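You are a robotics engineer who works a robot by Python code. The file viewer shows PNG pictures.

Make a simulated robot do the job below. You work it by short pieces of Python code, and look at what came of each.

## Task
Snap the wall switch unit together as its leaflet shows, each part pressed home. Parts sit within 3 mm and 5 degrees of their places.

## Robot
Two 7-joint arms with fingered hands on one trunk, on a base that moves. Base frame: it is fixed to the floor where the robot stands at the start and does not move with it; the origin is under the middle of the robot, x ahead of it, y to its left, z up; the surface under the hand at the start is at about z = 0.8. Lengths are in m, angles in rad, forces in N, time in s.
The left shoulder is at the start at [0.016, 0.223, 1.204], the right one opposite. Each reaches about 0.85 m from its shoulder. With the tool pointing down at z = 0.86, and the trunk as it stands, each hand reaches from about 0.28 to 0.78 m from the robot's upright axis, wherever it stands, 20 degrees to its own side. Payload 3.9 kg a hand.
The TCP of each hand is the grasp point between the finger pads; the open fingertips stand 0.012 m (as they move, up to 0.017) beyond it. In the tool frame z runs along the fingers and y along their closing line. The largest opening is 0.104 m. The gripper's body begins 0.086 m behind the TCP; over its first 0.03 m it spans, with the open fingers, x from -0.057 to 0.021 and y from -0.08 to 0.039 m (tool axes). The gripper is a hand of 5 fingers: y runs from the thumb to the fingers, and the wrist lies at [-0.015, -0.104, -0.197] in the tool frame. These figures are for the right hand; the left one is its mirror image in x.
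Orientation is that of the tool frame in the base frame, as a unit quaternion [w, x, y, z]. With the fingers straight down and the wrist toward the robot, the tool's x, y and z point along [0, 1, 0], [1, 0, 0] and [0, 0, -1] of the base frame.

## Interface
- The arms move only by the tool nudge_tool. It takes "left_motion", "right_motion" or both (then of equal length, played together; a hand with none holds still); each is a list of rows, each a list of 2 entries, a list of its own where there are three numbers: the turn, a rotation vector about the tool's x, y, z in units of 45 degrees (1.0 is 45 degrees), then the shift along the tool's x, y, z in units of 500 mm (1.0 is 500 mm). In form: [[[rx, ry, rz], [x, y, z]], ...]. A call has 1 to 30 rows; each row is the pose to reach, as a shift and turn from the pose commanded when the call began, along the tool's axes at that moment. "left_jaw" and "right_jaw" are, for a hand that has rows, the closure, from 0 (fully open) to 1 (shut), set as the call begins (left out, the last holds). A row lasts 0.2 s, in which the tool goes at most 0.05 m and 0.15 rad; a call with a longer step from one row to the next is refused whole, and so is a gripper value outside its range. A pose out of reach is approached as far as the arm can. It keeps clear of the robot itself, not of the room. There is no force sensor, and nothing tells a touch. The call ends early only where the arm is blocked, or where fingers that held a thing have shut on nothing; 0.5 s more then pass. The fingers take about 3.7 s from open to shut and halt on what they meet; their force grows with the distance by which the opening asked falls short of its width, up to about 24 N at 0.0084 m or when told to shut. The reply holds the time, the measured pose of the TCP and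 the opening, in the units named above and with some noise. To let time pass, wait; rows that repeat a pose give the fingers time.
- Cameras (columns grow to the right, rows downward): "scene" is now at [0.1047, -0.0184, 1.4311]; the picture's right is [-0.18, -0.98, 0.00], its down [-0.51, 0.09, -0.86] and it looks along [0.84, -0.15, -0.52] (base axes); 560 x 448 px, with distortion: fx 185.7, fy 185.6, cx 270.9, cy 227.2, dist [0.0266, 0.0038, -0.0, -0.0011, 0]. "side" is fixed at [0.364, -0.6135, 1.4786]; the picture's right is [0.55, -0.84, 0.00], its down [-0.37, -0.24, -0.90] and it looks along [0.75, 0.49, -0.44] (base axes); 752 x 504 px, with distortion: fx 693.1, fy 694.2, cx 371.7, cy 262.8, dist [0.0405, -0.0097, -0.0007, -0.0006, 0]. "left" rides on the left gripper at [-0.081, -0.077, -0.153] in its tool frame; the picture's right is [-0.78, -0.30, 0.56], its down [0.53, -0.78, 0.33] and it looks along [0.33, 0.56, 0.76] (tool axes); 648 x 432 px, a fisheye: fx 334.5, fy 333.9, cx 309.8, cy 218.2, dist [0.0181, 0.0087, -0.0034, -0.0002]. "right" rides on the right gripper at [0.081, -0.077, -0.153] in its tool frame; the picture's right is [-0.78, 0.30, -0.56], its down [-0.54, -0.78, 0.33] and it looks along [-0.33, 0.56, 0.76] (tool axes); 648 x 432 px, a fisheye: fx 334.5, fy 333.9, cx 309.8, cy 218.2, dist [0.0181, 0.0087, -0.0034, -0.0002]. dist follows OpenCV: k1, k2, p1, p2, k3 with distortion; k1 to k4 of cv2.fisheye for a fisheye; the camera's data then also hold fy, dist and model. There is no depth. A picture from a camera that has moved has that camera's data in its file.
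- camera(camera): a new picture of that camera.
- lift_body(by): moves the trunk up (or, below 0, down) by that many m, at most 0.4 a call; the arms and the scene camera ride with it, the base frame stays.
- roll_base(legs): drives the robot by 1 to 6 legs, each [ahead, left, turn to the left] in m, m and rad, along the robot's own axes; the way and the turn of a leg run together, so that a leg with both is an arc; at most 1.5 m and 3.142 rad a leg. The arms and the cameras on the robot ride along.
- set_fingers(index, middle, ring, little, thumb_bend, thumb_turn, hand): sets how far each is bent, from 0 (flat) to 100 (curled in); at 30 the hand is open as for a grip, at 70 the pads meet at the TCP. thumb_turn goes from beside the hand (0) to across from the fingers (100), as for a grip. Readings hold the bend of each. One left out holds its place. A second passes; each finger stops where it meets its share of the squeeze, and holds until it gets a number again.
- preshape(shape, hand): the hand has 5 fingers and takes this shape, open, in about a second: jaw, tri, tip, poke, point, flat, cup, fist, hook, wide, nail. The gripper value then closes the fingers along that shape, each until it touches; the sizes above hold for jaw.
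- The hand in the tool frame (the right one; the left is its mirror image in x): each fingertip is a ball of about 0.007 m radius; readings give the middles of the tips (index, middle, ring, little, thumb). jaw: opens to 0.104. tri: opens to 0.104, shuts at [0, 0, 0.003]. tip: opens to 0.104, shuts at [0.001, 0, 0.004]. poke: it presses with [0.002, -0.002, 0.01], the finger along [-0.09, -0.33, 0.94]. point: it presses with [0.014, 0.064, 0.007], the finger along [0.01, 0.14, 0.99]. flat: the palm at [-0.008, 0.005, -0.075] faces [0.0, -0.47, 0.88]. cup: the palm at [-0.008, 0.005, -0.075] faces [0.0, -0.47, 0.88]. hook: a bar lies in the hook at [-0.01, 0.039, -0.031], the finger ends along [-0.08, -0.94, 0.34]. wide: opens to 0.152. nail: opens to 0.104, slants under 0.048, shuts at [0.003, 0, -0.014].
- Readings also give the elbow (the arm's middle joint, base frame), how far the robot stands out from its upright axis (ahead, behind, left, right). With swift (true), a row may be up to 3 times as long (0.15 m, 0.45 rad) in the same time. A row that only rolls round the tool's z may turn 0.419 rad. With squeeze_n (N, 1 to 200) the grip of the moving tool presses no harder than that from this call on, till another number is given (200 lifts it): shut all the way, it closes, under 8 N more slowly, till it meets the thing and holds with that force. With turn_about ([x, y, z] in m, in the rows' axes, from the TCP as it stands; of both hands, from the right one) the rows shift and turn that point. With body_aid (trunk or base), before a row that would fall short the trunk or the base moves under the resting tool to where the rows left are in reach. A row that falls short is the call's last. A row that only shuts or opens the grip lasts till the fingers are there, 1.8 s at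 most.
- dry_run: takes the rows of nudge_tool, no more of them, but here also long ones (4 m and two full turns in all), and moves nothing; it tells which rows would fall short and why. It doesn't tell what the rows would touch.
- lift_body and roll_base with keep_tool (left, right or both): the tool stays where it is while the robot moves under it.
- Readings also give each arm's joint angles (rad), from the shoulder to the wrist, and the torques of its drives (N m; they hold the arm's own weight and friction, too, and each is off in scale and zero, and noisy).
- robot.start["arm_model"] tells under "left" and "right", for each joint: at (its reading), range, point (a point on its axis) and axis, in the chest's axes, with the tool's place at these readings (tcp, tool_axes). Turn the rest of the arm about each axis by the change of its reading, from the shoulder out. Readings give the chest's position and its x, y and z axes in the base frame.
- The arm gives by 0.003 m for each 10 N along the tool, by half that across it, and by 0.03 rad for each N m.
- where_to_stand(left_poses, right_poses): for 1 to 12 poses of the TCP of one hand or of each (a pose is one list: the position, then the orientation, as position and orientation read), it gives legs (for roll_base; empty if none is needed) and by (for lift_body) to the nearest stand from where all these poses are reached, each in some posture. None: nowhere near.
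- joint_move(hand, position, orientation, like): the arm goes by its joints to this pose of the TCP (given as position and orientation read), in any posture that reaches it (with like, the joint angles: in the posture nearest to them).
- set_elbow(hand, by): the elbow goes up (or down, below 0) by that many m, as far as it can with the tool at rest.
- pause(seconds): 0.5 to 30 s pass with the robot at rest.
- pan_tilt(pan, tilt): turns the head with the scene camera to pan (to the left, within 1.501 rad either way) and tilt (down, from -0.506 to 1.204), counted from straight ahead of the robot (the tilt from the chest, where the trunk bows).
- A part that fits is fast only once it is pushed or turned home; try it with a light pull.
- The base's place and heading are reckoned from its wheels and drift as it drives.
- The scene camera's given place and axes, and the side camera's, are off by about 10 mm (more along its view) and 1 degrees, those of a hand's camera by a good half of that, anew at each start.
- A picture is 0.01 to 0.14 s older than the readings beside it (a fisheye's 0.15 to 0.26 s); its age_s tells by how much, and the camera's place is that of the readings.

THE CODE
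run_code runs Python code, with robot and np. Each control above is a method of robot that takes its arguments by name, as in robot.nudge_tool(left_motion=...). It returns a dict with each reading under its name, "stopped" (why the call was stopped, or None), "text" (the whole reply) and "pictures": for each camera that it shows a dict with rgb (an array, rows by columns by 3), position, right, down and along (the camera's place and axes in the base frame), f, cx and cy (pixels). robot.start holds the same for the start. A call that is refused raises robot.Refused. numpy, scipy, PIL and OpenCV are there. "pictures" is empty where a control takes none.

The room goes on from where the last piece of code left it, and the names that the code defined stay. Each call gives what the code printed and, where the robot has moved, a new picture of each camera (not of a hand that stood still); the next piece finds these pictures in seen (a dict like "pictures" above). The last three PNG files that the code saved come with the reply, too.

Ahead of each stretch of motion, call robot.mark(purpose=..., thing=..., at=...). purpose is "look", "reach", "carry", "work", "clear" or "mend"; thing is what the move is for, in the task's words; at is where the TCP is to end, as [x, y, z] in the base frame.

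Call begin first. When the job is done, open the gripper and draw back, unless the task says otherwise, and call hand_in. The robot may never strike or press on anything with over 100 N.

Request:
begin()

```text
The code runs in /workdir/runs/start0.
t: 0.0
left_position: [0.4723, 0.1486, 1.0022]
left_orientation: [0.0, 0.707, 0.707, 0.0]
left_width: 0.1037
left_shape: jaw
left_bend: [30.0, 30.0, 30.0, 30.0, 30.0, 97.0]
left_fingertips: [[-0.0058, 0.0579, 0.0032], [0.0112, 0.0595, 0.004], [0.0282, 0.0594, 0.0], [0.0428, 0.0569, -0.0192], [-0.0005, -0.0592, 0.002]]
left_joint angles: [1.121, 0.714, -1.014, 2.077, 0.756, -1.665, 1.082]
left_joint torques: [13.76, 0.67, 5.9, 0.29, -0.48, 0.47, -0.22]
left_elbow: [0.2505, 0.4258, 1.0977]
right_position: [0.5288, -0.2034, 1.0751]
right_orientation: [0.0, 0.707, 0.707, -0.001]
right_width: 0.1036
right_shape: jaw
right_bend: [30.0, 30.0, 30.0, 30.0, 30.0, 97.0]
right_fingertips: [[0.0058, 0.0582, 0.0029], [-0.011, 0.0596, 0.004], [-0.0276, 0.0592, 0.0], [-0.0423, 0.0567, -0.0187], [0.0004, -0.059, 0.0018]]
right_joint angles: [1.344, 0.778, -1.019, 1.843, -2.178, 1.588, -2.258]
right_joint torques: [13.92, 3.84, 7.77, 0.72, -0.48, -0.23, 0.17]
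right_elbow: [0.2548, -0.4397, 1.1552]
trunk travel left (down, up): [-0.319, 0.072]
robot x, y, heading: [-0.0012, -0.0039, 0.003]
stands out: [0.606, 0.355, 0.5, 0.519]
chest position: [-0.0234, -0.0002, 1.205]
chest axes: [[0.9998, 0.0, -0.022], [0.0, 1.0, 0.0002], [0.022, -0.0002, 0.9998]]
head pan, tilt: [-0.176, 0.522]
at 0 s; pictures: scene, right, left, side
```

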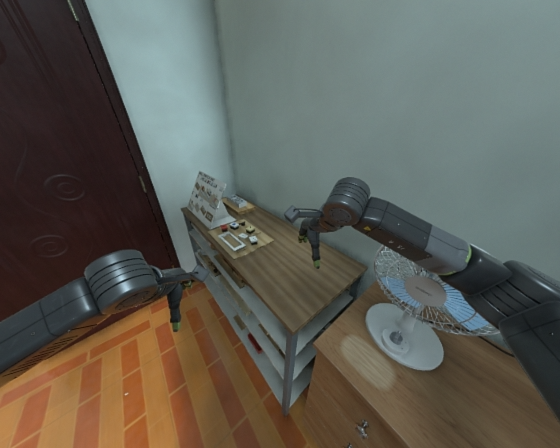

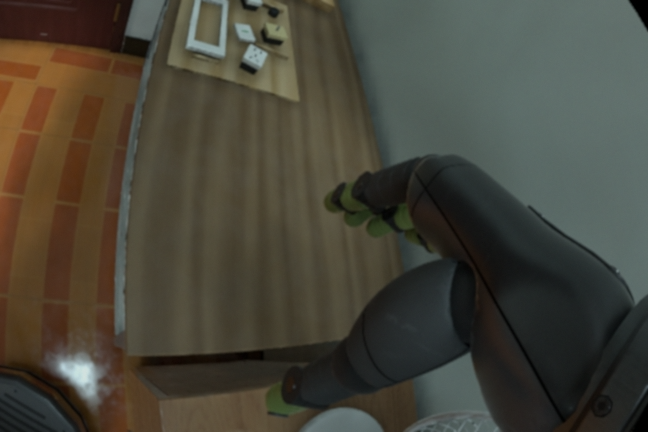

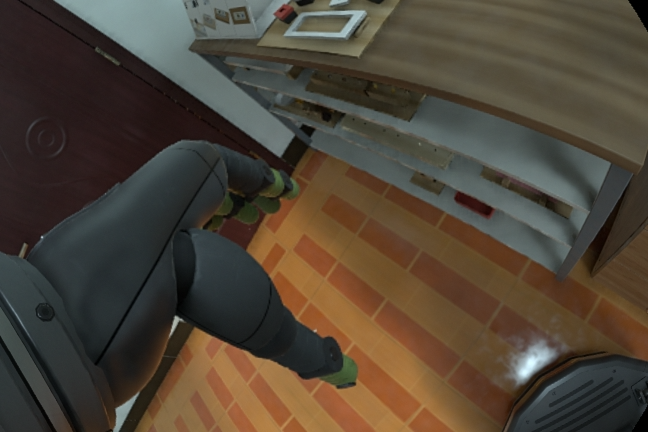

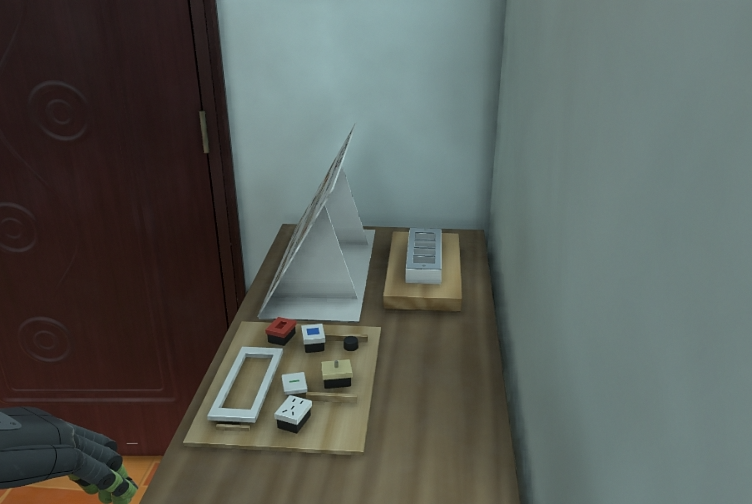

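```python
import cv2, json
from PIL import Image
S=robot.start
print(S.keys())
for k,p in S['pictures'].items():
    print(k,{a:(b if a!='rgb' else b.shape) for a,b in p.items()})
print(S['arm_model'])
def crop(p,x0,y0,x1,y1,s,name):
    im=p['rgb'] if isinstance(p,dict) else p
    c=cv2.resize(np.ascontiguousarray(im[y0:y1,x0:x1]),None,fx=s,fy=s,interpolation=cv2.INTER_CUBIC)
    Image.fromarray(c).save(name)
crop(S['pictures']['side'],170,200,500,470,4,'a.png')
crop(S['pictures']['scene'],170,160,290,270,8,'b.png')
```

```text
dict_keys(['stopped', 'text', 't', 'left_position', 'left_orientation', 'left_width', 'left_shape', 'left_bend', 'left_fingertips', 'left_joint angles', 'left_joint torques', 'left_elbow', 'right_position', 'right_orientation', 'right_width', 'right_shape', 'right_bend', 'right_fingertips', 'right_joint angles', 'right_joint torques', 'right_elbow', 'trunk travel left (down, up)', 'robot x, y, heading', 'stands out', 'chest position', 'chest axes', 'head pan, tilt', 'pictures', 'arm_model'])
scene {'position': array([ 0.1047, -0.0184,  1.4311]), 'right': array([-0.1753, -0.9845,  0.0037]), 'down': array([-0.5097,  0.0876, -0.8559]), 'along': array([ 0.8423, -0.1519, -0.5172]), 'f': 185.7, 'cx': 270.9, 'cy': 227.2, 'fy': 185.6, 'dist': array([ 0.0266,  0.0038, -0.    , -0.0011,  0.    ]), 'model': 'radial', 'age_s': 0.033, 'rgb': (448, 560, 3)}
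right {'position': array([ 0.455 , -0.1212,  1.2264]), 'right': array([ 0.297 , -0.7764,  0.556 ]), 'down': array([-0.7766, -0.5352, -0.3325]), 'along': array([ 0.5557, -0.3331, -0.7618]), 'f': 334.5, 'cx': 309.8, 'cy': 218.2, 'fy': 333.9, 'dist': array([ 0.0181,  0.0087, -0.0034, -0.0002]), 'model': 'fisheye', 'age_s': 0.232, 'rgb': (432, 648, 3)}
left {'position': array([0.3959, 0.0667, 1.1542]), 'right': array([-0.2972, -0.7755, -0.557 ]), 'down': array([-0.7765,  0.5358, -0.3317]), 'along': array([ 0.5557,  0.3339, -0.7614]), 'f': 334.5, 'cx': 309.8, 'cy': 218.2, 'fy': 333.9, 'dist': array([ 0.0181,  0.0087, -0.0034, -0.0002]), 'model': 'fisheye', 'age_s': 0.216, 'rgb': (432, 648, 3)}
side {'position': array([ 0.364 , -0.6135,  1.4786]), 'right': array([ 0.5451, -0.8383,  0.    ]), 'down': array([-0.3728, -0.2424, -0.8957]), 'along': array([ 0.7509,  0.4883, -0.4447]), 'f': 693.1, 'cx': 371.7, 'cy': 262.8, 'fy': 694.2, 'dist': array([ 0.0405, -0.0097, -0.0007, -0.0006,  0.    ]), 'model': 'radial', 'age_s': 0.038, 'rgb': (504, 752, 3)}
{'left': {'at': [1.12085, 0.71401, -1.01439, 2.07659, 0.75643, -1.66557, 1.08158], 'range': [[-1.15192, 2.96706], [-0.40143, 2.56563], [-2.56563, 2.56563], [0.03491, 2.51327], [-2.86234, 2.86234], [-2.00713, 2.00713], [-3.00197, 3.00197]], 'point': [[0.0382, 0.1538, 0.0006], [0.0382, 0.2233, 0.0006], [0.1051, 0.2876, -0.0317], [0.2759, 0.425, -0.1021], [0.3248, 0.3452, -0.0703], [0.3882, 0.1645, 0.0046], [0.4223, 0.1645, -0.0386]], 'axis': [[0.0, -1.0, 0.0002], [0.4335, 0.0002, 0.9011], [-0.6811, -0.6548, 0.3278], [-0.0565, -0.3993, -0.9151], [-0.3087, 0.8786, -0.3644], [-0.6928, -0.4701, -0.5468], [-0.6196, 0.0001, 0.7849]], 'slides': [False, False, False, False, False, False, False], 'tcp': [0.4971, 0.1495, -0.1903], 'tool_axes': [[-0.0001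, 1.0, -0.0002], [0.9997, 0.0001, 0.0225], [0.0225, -0.0002, -0.9997]]}, 'right': {'at': [1.34425, 0.77859, -1.01892, 1.84254, -2.17817, 1.58773, -2.25881], 'range': [[-1.15192, 2.96706], [-0.40143, 2.56563], [-2.56563, 2.56563], [0.03491, 2.51327], [-2.86234, 2.86234], [-2.00713, 2.00713], [-3.00197, 3.00197]], 'point': [[0.0382, -0.1533, 0.0006], [0.0382, -0.2228, 0.0006], [0.1064, -0.2918, -0.015], [0.2795, -0.4408, -0.0438], [0.3439, -0.3763, -0.0055], [0.4442, -0.2174, 0.078], [0.4783, -0.2174, 0.0348]], 'axis': [[0.0, -1.0, 0.0002], [-0.2231, -0.0002, -0.9748], [0.694, -0.7023, -0.1587], [-0.1689, -0.373, 0.9123], [0.4879, 0.7726, 0.4063], [-0.6068, 0.6348, -0.4784], [0.6191, 0.0, -0.7853]], 'slides': [False, False, False, False, False, False, False], 'tcp': [0.5529, -0.2024, -0.1169], 'tool_axes': [[-0.0003, 1.0, -0.0002], [0.9998, 0.0003, 0.0219], [0.0219, -0.0002, -0.9998]]}}
at 0 s; pictures: a.png, b.png
```

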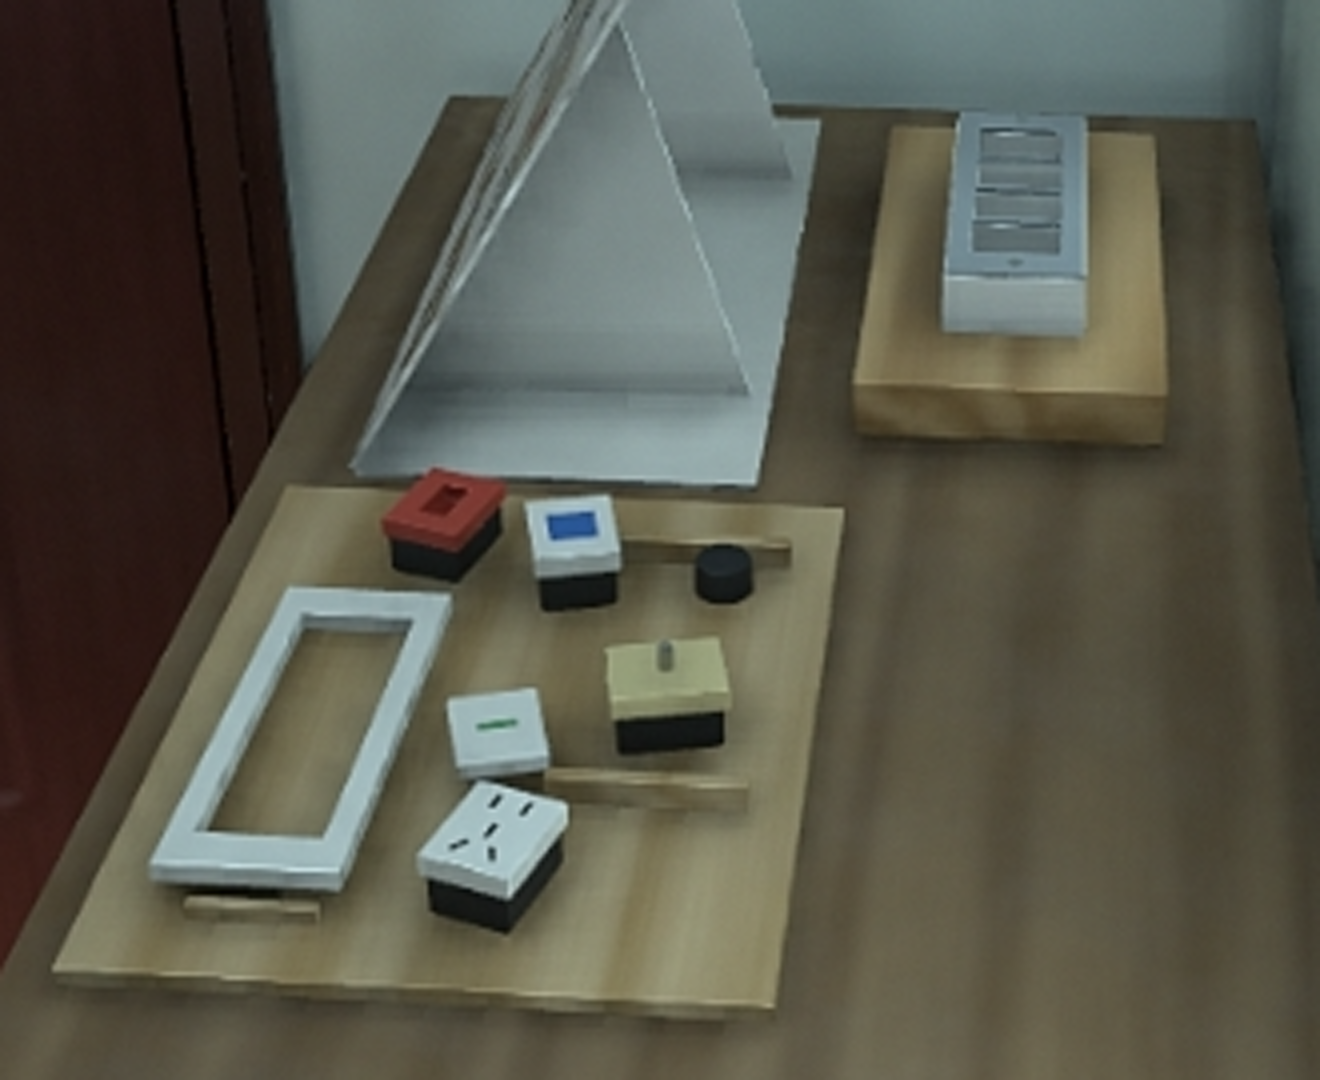

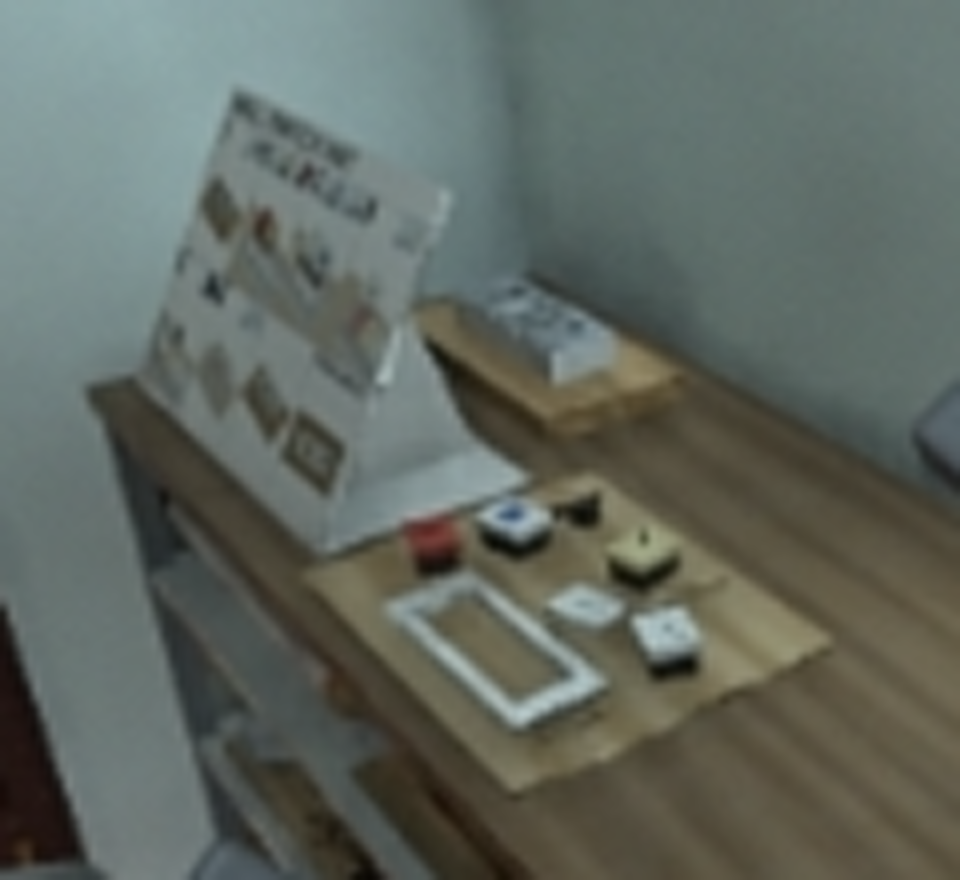

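```python
from scipy.spatial.transform import Rotation as Rot
from scipy.optimize import least_squares
np.set_printoptions(precision=4,suppress=True,linewidth=150)
def K(p): return np.array([[p['f'],0,p['cx']],[0,p['fy'],p['cy']],[0,0,1.]])
def Rc(p):
    M=np.stack([p['right'],p['down'],p['along']],1)
    u,s,vt=np.linalg.svd(M); return u@vt
def ray(p,uv):
    uv=np.array(uv,float).reshape(-1,1,2)
    if p['model']=='fisheye': n=cv2.fisheye.undistortPoints(uv,K(p),np.array(p['dist']))
    else: n=cv2.undistortPoints(uv,K(p),np.array(p['dist']))
    n=n.reshape(-1,2); d=np.c_[n,np.ones(len(n))]; d/=np.linalg.norm(d,axis=1)[:,None]
    return d@Rc(p).T
def proj(p,X):
    X=np.array(X,float).reshape(-1,3); c=(X-p['position'])@Rc(p)
    if p['model']=='fisheye':
        r=np.hypot(c[:,0],c[:,1]); th=np.arctan2(r,c[:,2]); k=p['dist']
        td=th*(1+k[0]*th**2+k[1]*th**4+k[2]*th**6+k[3]*th**8)
        s=td/np.maximum(r,1e-9)
        return np.c_[p['f']*c[:,0]*s+p['cx'],p['fy']*c[:,1]*s+p['cy']]
    return cv2.projectPoints(c,np.zeros(3),np.zeros(3),K(p),np.array(p['dist']))[0].reshape(-1,2)
def onz(p,uv,z):
    d=ray(p,uv); t=(z-p['position'][2])/d[:,2]
    return p['position']+d*t[:,None]
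def tri(obs):
    A=np.zeros((3,3));b=np.zeros(3)
    for p,uv in obs:
        d=ray(p,uv)[0]; M=np.eye(3)-np.outer(d,d); A+=M;b+=M@p['position']
    X=np.linalg.solve(A,b)
    return X,[np.round(proj(p,X)[0]-np.array(uv),1) for p,uv in obs]
P0=S['pictures']; sd=P0['side']; sc=P0['scene']
def a2(u,v): return (170+(u+.5)/4-.5,200+(v+.5)/4-.5)
def b2(u,v): return (170+(u+.5)/8-.5,160+(v+.5)/8-.5)
pts={'mat_fn':((55,968),(510,793)),'mat_bn':((775,1005),(832,640)),'mat_bf':((843,508),(585,475)),'mat_ff':((287,487),(305,573)),
'leaf_bot_near':((353,468),(318,555)),'leaf_base_back':((757,486),(530,475)),'tbl_ff':((448,97),(88,388)),'tbl_bf':((1255,120),(525,272)),
'board_fn':((855,380),(555,420)),'board_bn':((1166,395),(682,372)),'red':((447,500),(432,530)),'blue':((571,525),(513,513)),'pin':((665,650),(643,540)),'sock':((490,830),(668,630)),'green':((497,723),(588,605))}
for k,(a,b) in pts.items(): print(k,*tri([(sd,a2(*a)),(sc,b2(*b))]),onz(sd,a2(*a),0.8))
print(tri([(sd,(354,124)),(sc,b2(236,90))]))
print('table near',onz(sc,[(293,332),(367,267),(181,208)],0.8))
print(onz(P0['right'],[(128,356)],0.8),onz(P0['left'],[(641,167)],0.8))
print('cab',onz(sc,[(313,343),(375,283),(420,447)],0.8))
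print('floor',onz(sc,[(286,414),(0,383),(100,330),(190,282)],0.0))
```

```text
mat_fn [0.8729 0.0429 0.7946] [array([-0.6,  4. ]), array([-0.4, -1. ])] [[0.8753 0.0434 0.8   ]]
mat_bn [ 0.9895 -0.1926  0.8055] [array([-0.2,  3. ]), array([-0.3, -0.6])] [[ 1.     -0.1859  0.8   ]]
mat_bf [ 1.297  -0.0259  0.7941] [array([-0.1,  2.2]), array([-0.2, -0.5])] [[ 1.2955 -0.027   0.8   ]]
mat_ff [1.1676 0.2015 0.7958] [array([-0.1,  2.4]), array([-0.3, -0.7])] [[1.1692 0.2021 0.8   ]]
leaf_bot_near [1.2077 0.1968 0.7877] [array([-0.1,  2.3]), array([-0.2, -0.6])] [[1.1991 0.1878 0.8   ]]
leaf_base_back [1.2958 0.0214 0.7952] [array([-0. ,  0.3]), array([-0. , -0.1])] [[1.29   0.0175 0.8   ]]
tbl_ff [1.5966 0.4608 0.7792] [array([-0.,  2.]), array([-0.2, -0.6])] [[1.5698 0.4369 0.8   ]]
tbl_bf [1.8514 0.0201 0.7782] [array([-0. ,  0.9]), array([-0.1, -0.2])] [[1.8099 0.0026 0.8   ]]
board_fn [ 1.343  -0.0032  0.831 ] [array([-0.1,  3.4]), array([-0.3, -0.9])] [[1.402  0.0334 0.8   ]]
board_bn [ 1.4228 -0.1282  0.8286] [array([-0. ,  1.1]), array([-0.1, -0.3])] [[ 1.4735 -0.1048  0.8   ]]
red [1.1631 0.0984 0.8267] [array([-0.1,  1.9]), array([-0.2, -0.5])] [[1.201  0.1317 0.8   ]]
blue [1.1704 0.0345 0.8317] [array([-0.1,  1.8]), array([-0.2, -0.5])] [[1.215  0.0699 0.8   ]]
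pin [ 1.1033 -0.0641  0.8389] [array([-0.2,  3.6]), array([-0.3, -0.9])] [[ 1.1572 -0.0248  0.8   ]]
sock [ 0.9825 -0.0721  0.8341] [array([-0.3,  3.3]), array([-0.3, -0.8])] [[ 1.0217 -0.0388  0.8   ]]
green [ 1.0527 -0.0177  0.8164] [array([-0.3,  3.5]), array([-0.3, -0.8])] [[1.0774 0.0026 0.8   ]]
(array([1.6519, 0.2721, 1.0543]), [array([0., 1.]), array([-0.1, -0.3])])
table near [[ 0.4446 -0.1574  0.8   ]
 [ 0.6871 -0.5969  0.8   ]
 [ 1.5377  0.4381  0.8   ]]
[[ 0.4515 -0.1535  0.8   ]] [[ 0.4652 -0.1523  0.8   ]]
cab [[ 0.4    -0.2112  0.8   ]
 [ 0.5909 -0.5698  0.8   ]
 [ 0.1645 -0.3625  0.8   ]]
floor [[ 0.4532 -0.1717  0.    ]
 [ 0.9322  1.4742  0.    ]
 [ 1.1654  1.1067 -0.    ]
 [ 1.5347  0.5373 -0.    ]]
at 0 s; pictures: none, as the robot has not moved
```

```python
L0=P0['left'];R0=P0['right']
for z in [0.1,0.2,0.3]:
    a=onz(L0,[(505,430),(520,395),(560,365),(600,353),(647,358)],z); b=onz(R0,[(0,366),(30,373),(60,395),(85,425)],z)
    print(z,a[:,:2],np.linalg.norm(a[:,:2],axis=1),b[:,:2],np.linalg.norm(b[:,:2],axis=1))
print('front edge',onz(L0,[(641,167),(480,108),(350,72),(192,42)],0.8),onz(R0,[(128,356),(130,200),(150,80),(170,0)],0.8))
print('legs',onz(L0,[(562,281),(311,147)],0))
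print('wall',onz(L0,[(311,147),(250,240),(190,335),(135,430)],0))
crop(L0,160,0,420,110,5,'a.png')
crop(R0,150,0,350,110,6,'b.png')
print([m for m in dir(robot) if not m.startswith('_')])
```

```text
0.1 [[ 0.1653  0.2002]
 [ 0.2426  0.1209]
 [ 0.2633 -0.0183]
 [ 0.2299 -0.1366]
 [ 0.1351 -0.2552]] [0.2596 0.271  0.264  0.2675 0.2887] [[ 0.2076  0.1351]
 [ 0.242   0.0422]
 [ 0.2305 -0.0682]
 [ 0.1817 -0.1733]] [0.2476 0.2457 0.2404 0.2511]
0.2 [[ 0.1872  0.1875]
 [ 0.2571  0.1157]
 [ 0.2759 -0.0103]
 [ 0.2457 -0.1174]
 [ 0.1598 -0.2246]] [0.265  0.282  0.2761 0.2723 0.2757] [[ 0.2295  0.1123]
 [ 0.261   0.0277]
 [ 0.2505 -0.0729]
 [ 0.2059 -0.1687]] [0.2555 0.2624 0.2609 0.2662]
0.3 [[ 0.2091  0.1749]
 [ 0.2716  0.1106]
 [ 0.2885 -0.0022]
 [ 0.2614 -0.0981]
 [ 0.1845 -0.1941]] [0.2726 0.2933 0.2885 0.2792 0.2678] [[ 0.2515  0.0896]
 [ 0.2799  0.0132]
 [ 0.2704 -0.0776]
 [ 0.2302 -0.1641]] [0.267  0.2802 0.2813 0.2827]
front edge [[ 0.4652 -0.1523  0.8   ]
 [ 0.6452 -0.0491  0.8   ]
 [ 0.8565  0.0579  0.8   ]
 [ 1.6056  0.4075  0.8   ]] [[ 0.4515 -0.1535  0.8   ]
 [ 0.6247 -0.0579  0.8   ]
 [ 0.8124  0.0411  0.8   ]
 [ 1.0182  0.1534  0.8   ]]
legs [[ 0.4778 -0.1595  0.    ]
 [ 1.6017  0.4258  0.    ]]
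wall [[1.6017 0.4258 0.    ]
 [1.3397 0.9283 0.    ]
 [1.0433 1.511  0.    ]
 [0.6145 2.322  0.    ]]
['Refused', 'start']
at 0 s; pictures: a.png, b.png
```

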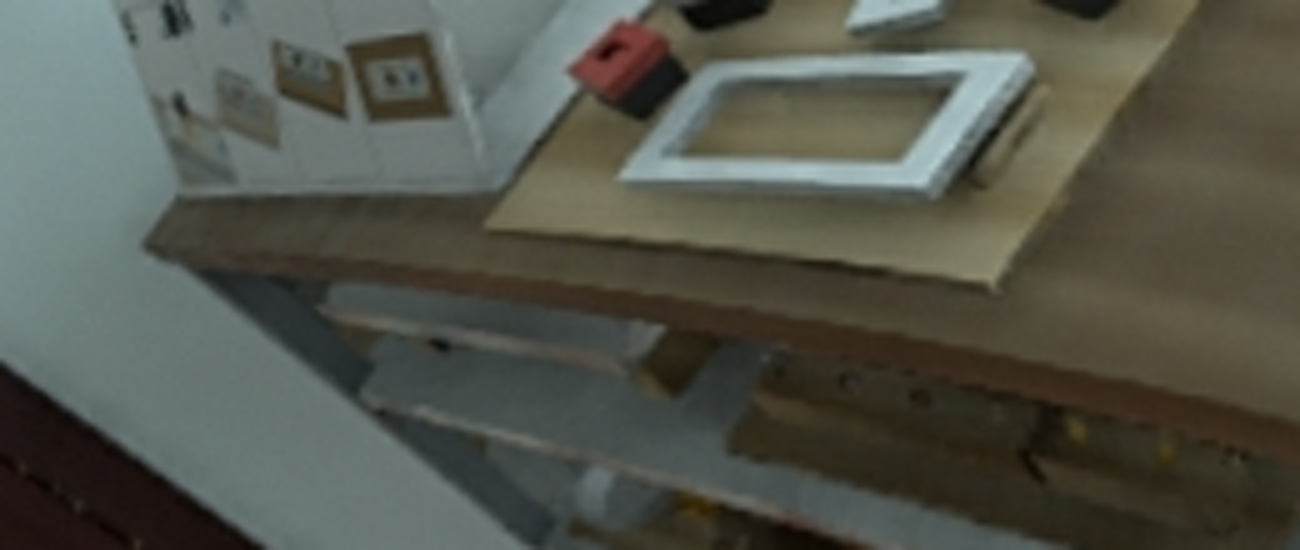

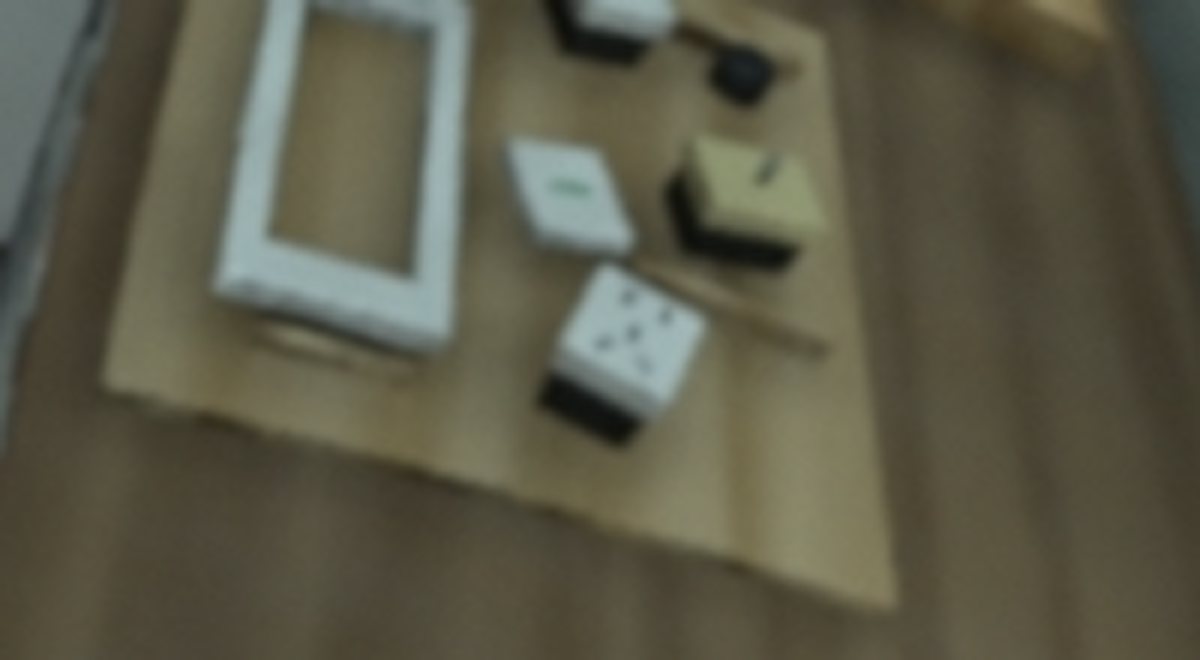

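```python
th=np.radians(28.0); TO=np.array([0.455,-0.155,0]); TR=np.array([[np.sin(th),np.cos(th),0],[-np.cos(th),np.sin(th),0],[0,0,1]])
def toT(X): return (np.array(X)-TO)@TR
def frT(X): return np.array(X)@TR.T+TO
print('unit top',toT(onz(sd,[a2(*q) for q in [(945,275),(1088,278),(1088,115),(958,113)]],0.865)))
print('unit bot',toT(onz(sd,[a2(*q) for q in [(945,331),(1086,335)]],0.828)))
print('board',toT(onz(sd,[a2(*q) for q in [(855,380),(1166,395),(1156,135),(891,127)]],0.828)))
print('board bot',toT(onz(sd,[a2(*q) for q in [(855,430),(1163,443)]],0.8)))
print('leaf base',toT(onz(sd,[a2(*q) for q in [(353,468),(757,486),(821,121),(748,393),(792,178)]],0.8)))
for n,q in dict(red=[(383,522),(457,539),(507,482),(436,468)],blue=[(533,560),(621,555),(610,495),(526,499)],dim=[(612,700),(731,694),(719,638),(606,645)],sock=[(419,856),(508,879),(569,806),(480,781)]).items():
    X=toT(onz(sd,[a2(*u) for u in q],0.833));print(n,X.mean(0),[ (round(np.linalg.norm(X[i]-X[i-1]),4),round(np.degrees(np.arctan2(*(X[i]-X[i-1])[[1,0]])))) for i in range(4)])
for n,q in dict(rock=[(458,768),(549,761),(537,688),(447,695)],frame=[(151,864),(342,872),(452,594),(287,588)]).items():
    X=toT(onz(sd,[a2(*u) for u in q],0.82));print(n,X.mean(0),[ (round(np.linalg.norm(X[i]-X[i-1]),4),round(np.degrees(np.arctan2(*(X[i]-X[i-1])[[1,0]])))) for i in range(4)])
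print(toT([1.6519,0.2721,1.0543]),toT([0,0,0]),toT(sd['position']))
AM=S['arm_model']
def fk(hand,q):
    m=AM[hand]; R=np.eye(3); t=np.zeros(3); pts=[];axs=[]
    for i in range(7):
        p=np.array(m['point'][i]); a=np.array(m['axis'][i]); a=a/np.linalg.norm(a)
        pts.append(R@p+t); axs.append(R@a)
        Ri=cv2.Rodrigues(a*(q[i]-m['at'][i]))[0]
        t=R@(p-Ri@p)+t; R=R@Ri
    return R@np.array(m['tcp'])+t, R@np.array(m['tool_axes']).T, np.array(pts), np.array(axs)
print(fk('right',AM['right']['at'])[:2]); print(fk('right',np.zeros(7)))
```

```text
unit top [[0.3225 0.917  0.865 ]
 [0.3922 0.9199 0.865 ]
 [0.3927 1.1193 0.865 ]
 [0.321  1.1158 0.865 ]]
unit bot [[0.3228 0.9283 0.828 ]
 [0.3929 0.9303 0.828 ]]
board [[0.2817 0.8742 0.828 ]
 [0.4309 0.8726 0.828 ]
 [0.4335 1.1791 0.828 ]
 [0.2806 1.1772 0.828 ]]
board bot [[0.2819 0.8746 0.8   ]
 [0.4311 0.8752 0.8   ]]
leaf base [[0.0467 0.818  0.8   ]
 [0.2397 0.8182 0.8   ]
 [0.2341 1.2459 0.8   ]
 [0.226  0.9066 0.8   ]
 [0.2241 1.1624 0.8   ]]
red [0.1099 0.7384 0.833 ] [(np.float64(0.0491), -106), (np.float64(0.0366), -17), (np.float64(0.0504), 75), (np.float64(0.0355), 165)]
blue [0.169  0.7232 0.833 ] [(np.float64(0.0503), -76), (np.float64(0.0376), 11), (np.float64(0.0498), 104), (np.float64(0.0372), -170)]
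dim [0.2244 0.6206 0.833 ] [(np.float64(0.0382), -78), (np.float64(0.0471), 10), (np.float64(0.0394), 104), (np.float64(0.0461), -169)]
sock [0.1747 0.5138 0.833 ] [(np.float64(0.0474), -107), (np.float64(0.036), -16), (np.float64(0.0459), 71), (np.float64(0.038), 161)]
rock [0.16   0.5937 0.82  ] [(np.float64(0.0491), -73), (np.float64(0.0352), 12), (np.float64(0.0493), 105), (np.float64(0.0362), -167)]
frame [0.0856 0.5928 0.82  ] [(np.float64(0.1846), -91), (np.float64(0.0712), 1), (np.float64(0.1847), 89), (np.float64(0.0714), -179)]
[0.1848 1.2573 1.0543] [-0.3505 -0.329   0.    ] [ 0.3621 -0.2956  1.4786]
(array([ 0.5529, -0.2024, -0.1169]), array([[-0.0003,  0.9998,  0.0219],
       [ 1.    ,  0.0003, -0.0002],
       [-0.0002,  0.0219, -0.9998]]))
(array([ 0.0041, -0.2081, -0.8498]), array([[-0.0002,  0.7997, -0.6004],
       [ 1.    , -0.    , -0.0003],
       [-0.0003, -0.6004, -0.7997]]), array([[ 0.0382, -0.1533,  0.0006],
       [ 0.0382, -0.2228,  0.0006],
       [ 0.0383, -0.2228, -0.0977],
       [ 0.0586, -0.2229, -0.327 ],
       [ 0.0387, -0.2229, -0.4238],
       [ 0.0391, -0.2231, -0.6294],
       [ 0.0392, -0.2231, -0.6845]]), array([[ 0.    , -1.    ,  0.0002],
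       [-1.    , -0.    , -0.0016],
       [ 0.0015, -0.0002, -1.    ],
       [ 0.0001, -1.    ,  0.0002],
       [ 0.0016, -0.0003, -1.    ],
       [ 0.0001, -1.    ,  0.0003],
       [ 0.0017, -0.0003, -1.    ]]))
at 0 s; pictures: none, as the robot has not moved
```

```python
def Rz(a): return np.array([[np.cos(a),-np.sin(a),0],[np.sin(a),np.cos(a),0],[0,0,1]])
RD=np.array([[0,1,0],[1,0,0],[0,0,-1.]])
def Rtool(deg): return Rz(np.radians(deg))@RD
def ik(hand,p,R,q0=None,ez=None,wm=0.02):
    m=AM[hand]; lo,hi=np.array(m['range']).T
    q0=np.clip(np.array(m['at']) if q0 is None else q0,lo+1e-3,hi-1e-3)
    def f(q):
        t,Rr,pts,ax=fk(hand,q)
        r=[(t-p)*100,cv2.Rodrigues(Rr@R.T)[0].ravel()*30,wm*10*((2*q-lo-hi)/(hi-lo))**5]
        if ez is not None: r.append([(pts[3][2]-ez)*2])
        return np.concatenate(r)
    s=least_squares(f,q0,bounds=(lo,hi),max_nfev=40)
    t,Rr,pts,ax=fk(hand,s.x)
    return s.x,np.linalg.norm(s.fun[:6]),np.min(np.minimum(s.x-lo,hi-s.x)),pts
tg={'red':([.11,.738,.83],74),'blue':([.169,.723,.83],103),'blue-':([.169,.723,.83],-77),'dim':([.224,.62,.83],11),'sock':([.175,.514,.83],73),'sock-':([.175,.514,.83],-107),'fr':([.086,.59,.82],0),
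'p0n':([.357,.97,.875],0),'p0f':([.357,1.085,.875],0),'p0fh':([.357,1.085,.93],0),'p90f':([.357,1.085,.875],90),'p90n':([.357,.97,.875],90)}
import time
t0=time.time()
for hand,st in [('right',(-.34,.80,30)),('right',(-.34,.85,45)),('right',(-.34,.80,60)),('right',(-.34,.9,30)),('right',(-.34,.72,45)),('left',(-.34,.72,-20))]:
    Rb=Rz(np.radians(st[2])); cp=np.array([st[0],st[1],0])+Rb@np.array([-0.0234,0,1.205]); Rch=Rb@np.array(S['chest axes']).T
    print(hand,st)
    for n,(p,h) in tg.items():
        q,e,mg,pts=ik(hand,Rch.T@(np.array(p)-cp),Rch.T@Rtool(h),ez=0.05)
        print('  ',n,round(e,2),round(mg,2),np.round(q,2),np.round(Rch@pts[3]+cp,2))
print(time.time()-t0)
```

```text
right (-0.34, 0.8, 30)
   red 0.01 0.09 [ 1.73  1.29 -2.38  2.06 -2.06  0.32 -2.92] [0.03 0.4  1.2 ]
   blue 9.76 0.0 [ 1.77  1.08 -2.57  1.93 -2.26  0.11 -3.  ] [0.07 0.45 1.22]
   blue- 0.0 0.28 [ 1.68  0.66 -2.29  1.72 -1.74  1.54 -0.18] [0.11 0.58 1.22]
   dim 0.0 0.25 [ 1.4   1.45 -1.98  1.96 -2.61  0.77 -1.73] [-0.01  0.36  1.19]
   sock 0.0 0.36 [-0.71  2.05 -0.5   1.63 -2.51 -0.61 -2.44] [0.03 0.41 1.3 ]
   sock- 0.0 0.34 [ 1.64  1.22 -2.23  1.71 -1.79  1.6  -0.2 ] [0.05 0.42 1.2 ]
   fr 1.84 0.0 [ 1.83  1.69 -2.57  2.36 -2.86  1.06 -1.44] [-0.07  0.32  1.18]
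   p0n 0.01 0.37 [ 1.59  0.22 -2.2   0.82 -1.83  0.89 -1.73] [0.09 0.73 1.19]
   p0f 3.02 0.09 [ 1.36 -0.18 -1.35  0.13 -2.43  0.94 -2.07] [0.02 0.84 1.14]
   p0fh 2.24 0.1 [ 1.45 -0.18 -1.36  0.13 -2.37  1.02 -2.13] [0.02 0.84 1.16]
   p90f 14.0 0.0 [ 1.64  0.27 -2.28  1.06 -1.57  0.22 -3.  ] [0.1  0.71 1.21]
   p90n 12.72 0.0 [ 1.78  0.44 -2.51  1.3  -1.57  0.06 -3.  ] [0.11 0.65 1.25]
right (-0.34, 0.85, 45)
   red 0.0 0.34 [ 0.52  1.83 -1.44  2.18 -2.47  0.06 -2.61] [0.03 0.45 1.26]
   blue 0.0 0.27 [-0.68  2.09 -0.52  1.79 -2.6  -0.59 -2.6 ] [0.11 0.58 1.31]
   blue- 0.0 0.32 [ 1.63  1.25 -2.25  2.02 -1.97  1.63 -0.14] [0.13 0.57 1.2 ]
   dim 0.01 0.13 [ 1.31  1.95 -2.04  2.04 -2.74  0.56 -1.69] [-0.02  0.41  1.22]
   sock 0.0 0.37 [ 0.01  1.93 -1.48  1.56 -2.42 -0.82 -2.63] [0.05 0.48 1.3 ]
   sock- 0.0 0.64 [ 0.38  1.77 -1.18  1.84 -1.81  1.37 -0.24] [0.05 0.47 1.25]
   fr 0.42 0.0 [ 1.79  2.57 -2.43  2.37 -2.86  0.83 -2.02] [-0.22  0.39  1.14]
   p0n 0.0 0.39 [ 1.69  0.82 -2.18  1.38 -2.14  1.   -1.46] [0.16 0.71 1.22]
   p0f 0.0 0.37 [ 1.62  0.46 -2.19  0.97 -1.91  0.97 -1.56] [0.13 0.82 1.2 ]
   p0fh 0.0 0.48 [ 1.69  0.52 -2.08  1.04 -1.94  1.09 -1.62] [0.14 0.81 1.22]
   p90f 10.66 0.0 [ 1.79  0.68 -2.47  1.33 -1.57  0.15 -3.  ] [0.15 0.75 1.24]
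   p90n 10.56 0.0 [ 1.89  0.93 -2.57  1.52 -1.73  0.12 -3.  ] [0.15 0.67 1.25]
right (-0.34, 0.8, 60)
   red 0.0 0.24 [ 1.21  2.09 -2.14  2.27 -2.55  0.16 -2.61] [0.04 0.43 1.25]
   blue 0.0 0.28 [-0.06  1.97 -1.18  1.91 -2.59 -0.5  -2.66] [0.14 0.56 1.31]
   blue- 0.0 0.32 [ 1.24  1.52 -1.87  2.11 -1.99  1.68 -0.04] [0.16 0.57 1.19]
   dim 0.01 0.05 [ 1.46  2.28 -2.22  2.14 -2.81  0.61 -1.68] [-0.02  0.4   1.22]
   sock 0.0 0.28 [ 0.66  2.06 -2.2   1.67 -2.41 -0.77 -2.72] [0.07 0.47 1.31]
   sock- 0.0 0.55 [ 0.93  1.97 -1.85  1.96 -1.82  1.3  -0.14] [0.08 0.47 1.27]
   fr 4.19 0.0 [ 1.5   2.57 -2.36  2.41 -2.86  0.82 -1.68] [-0.11  0.37  1.21]
   p0n 0.0 0.4 [ 1.71  1.12 -2.16  1.52 -2.22  1.09 -1.39] [0.19 0.69 1.21]
   p0f 0.02 0.49 [ 1.6   0.78 -2.07  1.13 -2.06  1.09 -1.46] [0.17 0.81 1.2 ]
   p0fh 0.0 0.48 [ 1.72  0.81 -2.08  1.19 -2.02  1.17 -1.52] [0.17 0.79 1.23]
   p90f 9.03 0.0 [ 1.86  0.95 -2.53  1.39 -1.57  0.18 -3.  ] [0.18 0.74 1.24]
   p90n 9.29 0.0 [ 1.96  1.24 -2.57  1.59 -1.79  0.24 -3.  ] [0.18 0.65 1.23]
right (-0.34, 0.9, 30)
   red 0.0 0.41 [-0.67  1.97 -0.26  2.03 -2.45 -0.11 -2.53] [0.02 0.5  1.29]
   blue 10.92 0.0 [ 1.52  1.14 -2.57  1.29 -2.86 -0.82 -2.48] [0.06 0.53 1.18]
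   blue- 0.0 0.28 [ 1.67  0.99 -2.29  1.88 -1.95  1.56 -0.27] [0.08 0.58 1.21]
   dim 0.0 0.29 [ 0.32  1.68 -1.    1.88 -2.58  0.47 -1.81] [-0.05  0.43  1.23]
   sock 0.0 0.37 [-0.75  1.99 -0.66  1.36 -2.5  -0.9  -2.49] [0.02 0.5  1.28]
   sock- 0.0 0.42 [ 1.46  1.47 -2.    1.66 -1.95  1.59 -0.44] [-0.01  0.46  1.19]
   fr 0.02 0.0 [ 1.72  2.1  -2.41  2.26 -2.86  0.76 -1.82] [-0.2   0.39  1.17]
   p0n 0.0 0.38 [ 1.66  0.54 -2.18  1.2  -2.03  0.89 -1.61] [0.11 0.73 1.21]
   p0f 0.02 0.4 [ 1.56  0.17 -2.16  0.73 -1.82  0.91 -1.77] [0.09 0.84 1.18]
   p0fh 0.0 0.47 [ 1.66  0.22 -2.1   0.83 -1.83  1.   -1.8 ] [0.09 0.83 1.22]
   p90f 12.82 0.0 [ 1.76  0.42 -2.47  1.27 -1.57  0.09 -3.  ] [0.11 0.76 1.24]
   p90n 12.58 0.0 [ 1.84  0.64 -2.57  1.45 -1.71  0.03 -3.  ] [0.11 0.69 1.25]
right (-0.34, 0.72, 45)
   red 0.0 0.33 [ 1.3   1.48 -1.95  2.18 -2.45  0.47 -2.49] [0.09 0.37 1.18]
   blue 7.33 0.0 [ 1.81  1.29 -2.57  2.   -2.2   0.21 -3.  ] [0.12 0.42 1.21]
   blue- 0.0 0.34 [ 1.64  0.82 -2.23  1.77 -1.7   1.6  -0.04] [0.16 0.58 1.2 ]
   dim 0.01 0.09 [-0.25  1.67 -0.47  2.11 -2.77  0.87 -1.33] [0.08 0.36 1.22]
   sock 0.0 0.37 [ 0.06  1.94 -1.21  1.86 -2.49 -0.4  -2.52] [0.05 0.35 1.31]
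   sock- 0.0 0.34 [ 1.47  1.46 -2.04  1.87 -1.79  1.66 -0.01] [0.09 0.38 1.19]
   fr 3.09 0.0 [ 1.47  1.63 -2.31  2.47 -2.86  1.31 -1.11] [0.05 0.34 1.19]
   p0n 0.0 0.37 [ 1.61  0.4  -2.2   0.89 -1.87  0.97 -1.6 ] [0.13 0.71 1.2 ]
   p0f 3.03 0.09 [ 1.38 -0.01 -1.57  0.13 -2.21  0.98 -1.97] [0.04 0.82 1.14]
   p0fh 2.26 0.09 [ 1.47 -0.01 -1.56  0.13 -2.18  1.06 -2.03] [0.04 0.82 1.16]
   p90f 12.43 0.0 [ 1.61  0.46 -2.2   1.03 -1.57  0.3  -3.  ] [0.13 0.69 1.2 ]
   p90n 10.77 0.0 [ 1.76  0.66 -2.43  1.3  -1.57  0.17 -3.  ] [0.15 0.63 1.24]
left (-0.34, 0.72, -20)
   red 0.02 0.0 [ 1.57  0.32 -2.12  1.64  1.41 -1.66  3.  ] [0.08 0.9  1.19]
   blue 0.04 0.0 [ 1.24  0.28 -1.55  1.12  1.21 -2.    3.  ] [0.06 0.89 1.1 ]
   blue- 0.0 0.33 [ 1.65  0.79 -2.24  1.65  1.84 -0.31 -0.38] [0.05 1.05 1.21]
   dim 0.05 0.6 [ 1.47  0.28 -1.97  1.37  0.86 -1.28  1.92] [0.07 0.88 1.16]
   sock 2.31 0.0 [ 1.27 -0.4  -1.58  0.31  0.92 -1.75  2.37] [-0.04  0.69  1.11]
   sock- 0.0 0.36 [ 1.46  0.12 -2.04  0.83  2.5  -0.78 -1.25] [0.06 0.84 1.15]
   fr 0.04 0.55 [ 1.43  0.22 -1.99  1.74  0.72 -1.46  2.12] [0.07 0.87 1.14]
   p0n 0.01 1.16 [ 1.18  1.08 -1.38  1.32  0.97 -0.85  0.8 ] [-0.    1.13  1.14]
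   p0f 0.02 1.13 [ 1.14  1.21 -1.36  1.17  1.24 -0.71  0.44] [-0.03  1.17  1.15]
   p0fh 0.01 1.11 [ 1.05  1.24 -1.06  1.23  1.18 -0.9   0.39] [-0.04  1.17  1.15]
   p90f 0.03 0.52 [ 1.41  0.75 -1.74  0.66  1.1  -1.49  1.94] [0.06 1.03 1.16]
   p90n 0.03 0.4 [ 1.42  0.56 -1.73  0.66  1.11 -1.61  2.09] [0.07 0.97 1.15]
2.4205996990203857
at 0 s; pictures: none, as the robot has not moved
```

```python
def view(p,box,s,name,lines=(),points=(),gain=1.0,gamma=1.0):
    x0,y0,x1,y1=box
    im=p['rgb'][y0:y1,x0:x1].astype(np.float32)
    im=np.clip(255*(np.clip(im*gain/255,0,1))**gamma,0,255)
    c=np.clip(cv2.resize(im,None,fx=s,fy=s,interpolation=cv2.INTER_CUBIC),0,255).astype(np.uint8)
    def px(X): return (proj(p,X)-[x0,y0]+.5)*s-.5
    for L in lines:
        L=np.array(L,float); LL=np.concatenate([np.linspace(L[i],L[i+1],8) for i in range(len(L)-1)])
        cv2.polylines(c,[np.round(px(LL)*16).astype(np.int32)],False,(255,0,255),1,cv2.LINE_AA,4)
    for X in points:
        u=px(X)[0]; cv2.circle(c,(int(round(u[0])),int(round(u[1]))),3,(255,255,0),-1)
    if name: Image.fromarray(c).save(name)
    return c
def circ(c,ax,r,n=24):
    ax=np.array(ax,float);ax/=np.linalg.norm(ax); u=np.cross(ax,[.3,.5,.8]);u/=np.linalg.norm(u);v=np.cross(ax,u)
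    t=np.linspace(0,2*np.pi,n+1); return np.array(c)+r*(np.outer(np.cos(t),u)+np.outer(np.sin(t),v))
Rch=np.array(S['chest axes']).T; cp=np.array(S['chest position'])
for hand,box,nm in [('left',(0,230,230,380),'a.png'),('right',(270,160,500,310),'b.png')]:
    t,R,pts,ax=fk(hand,S[hand+'_joint angles']); pts=pts@Rch.T+cp; ax=ax@Rch.T
    view(sc,box,6,nm,lines=[pts[3:],circ(pts[5]+.035*ax[5],ax[5],.04),circ(pts[5]-.035*ax[5],ax[5],.04),circ(pts[5]-.1*ax[4],ax[4],.04)],points=[S['pictures'][hand]['position']],gamma=.7)
view(sd,(240,110,400,330),5,'c.png',lines=[frT([[.045,.82,.8],[.185,.82,1.054],[.185,1.25,1.054],[.045,1.25,.8]])]);
```

```text
at 0 s; pictures: a.png, b.png, c.png
```

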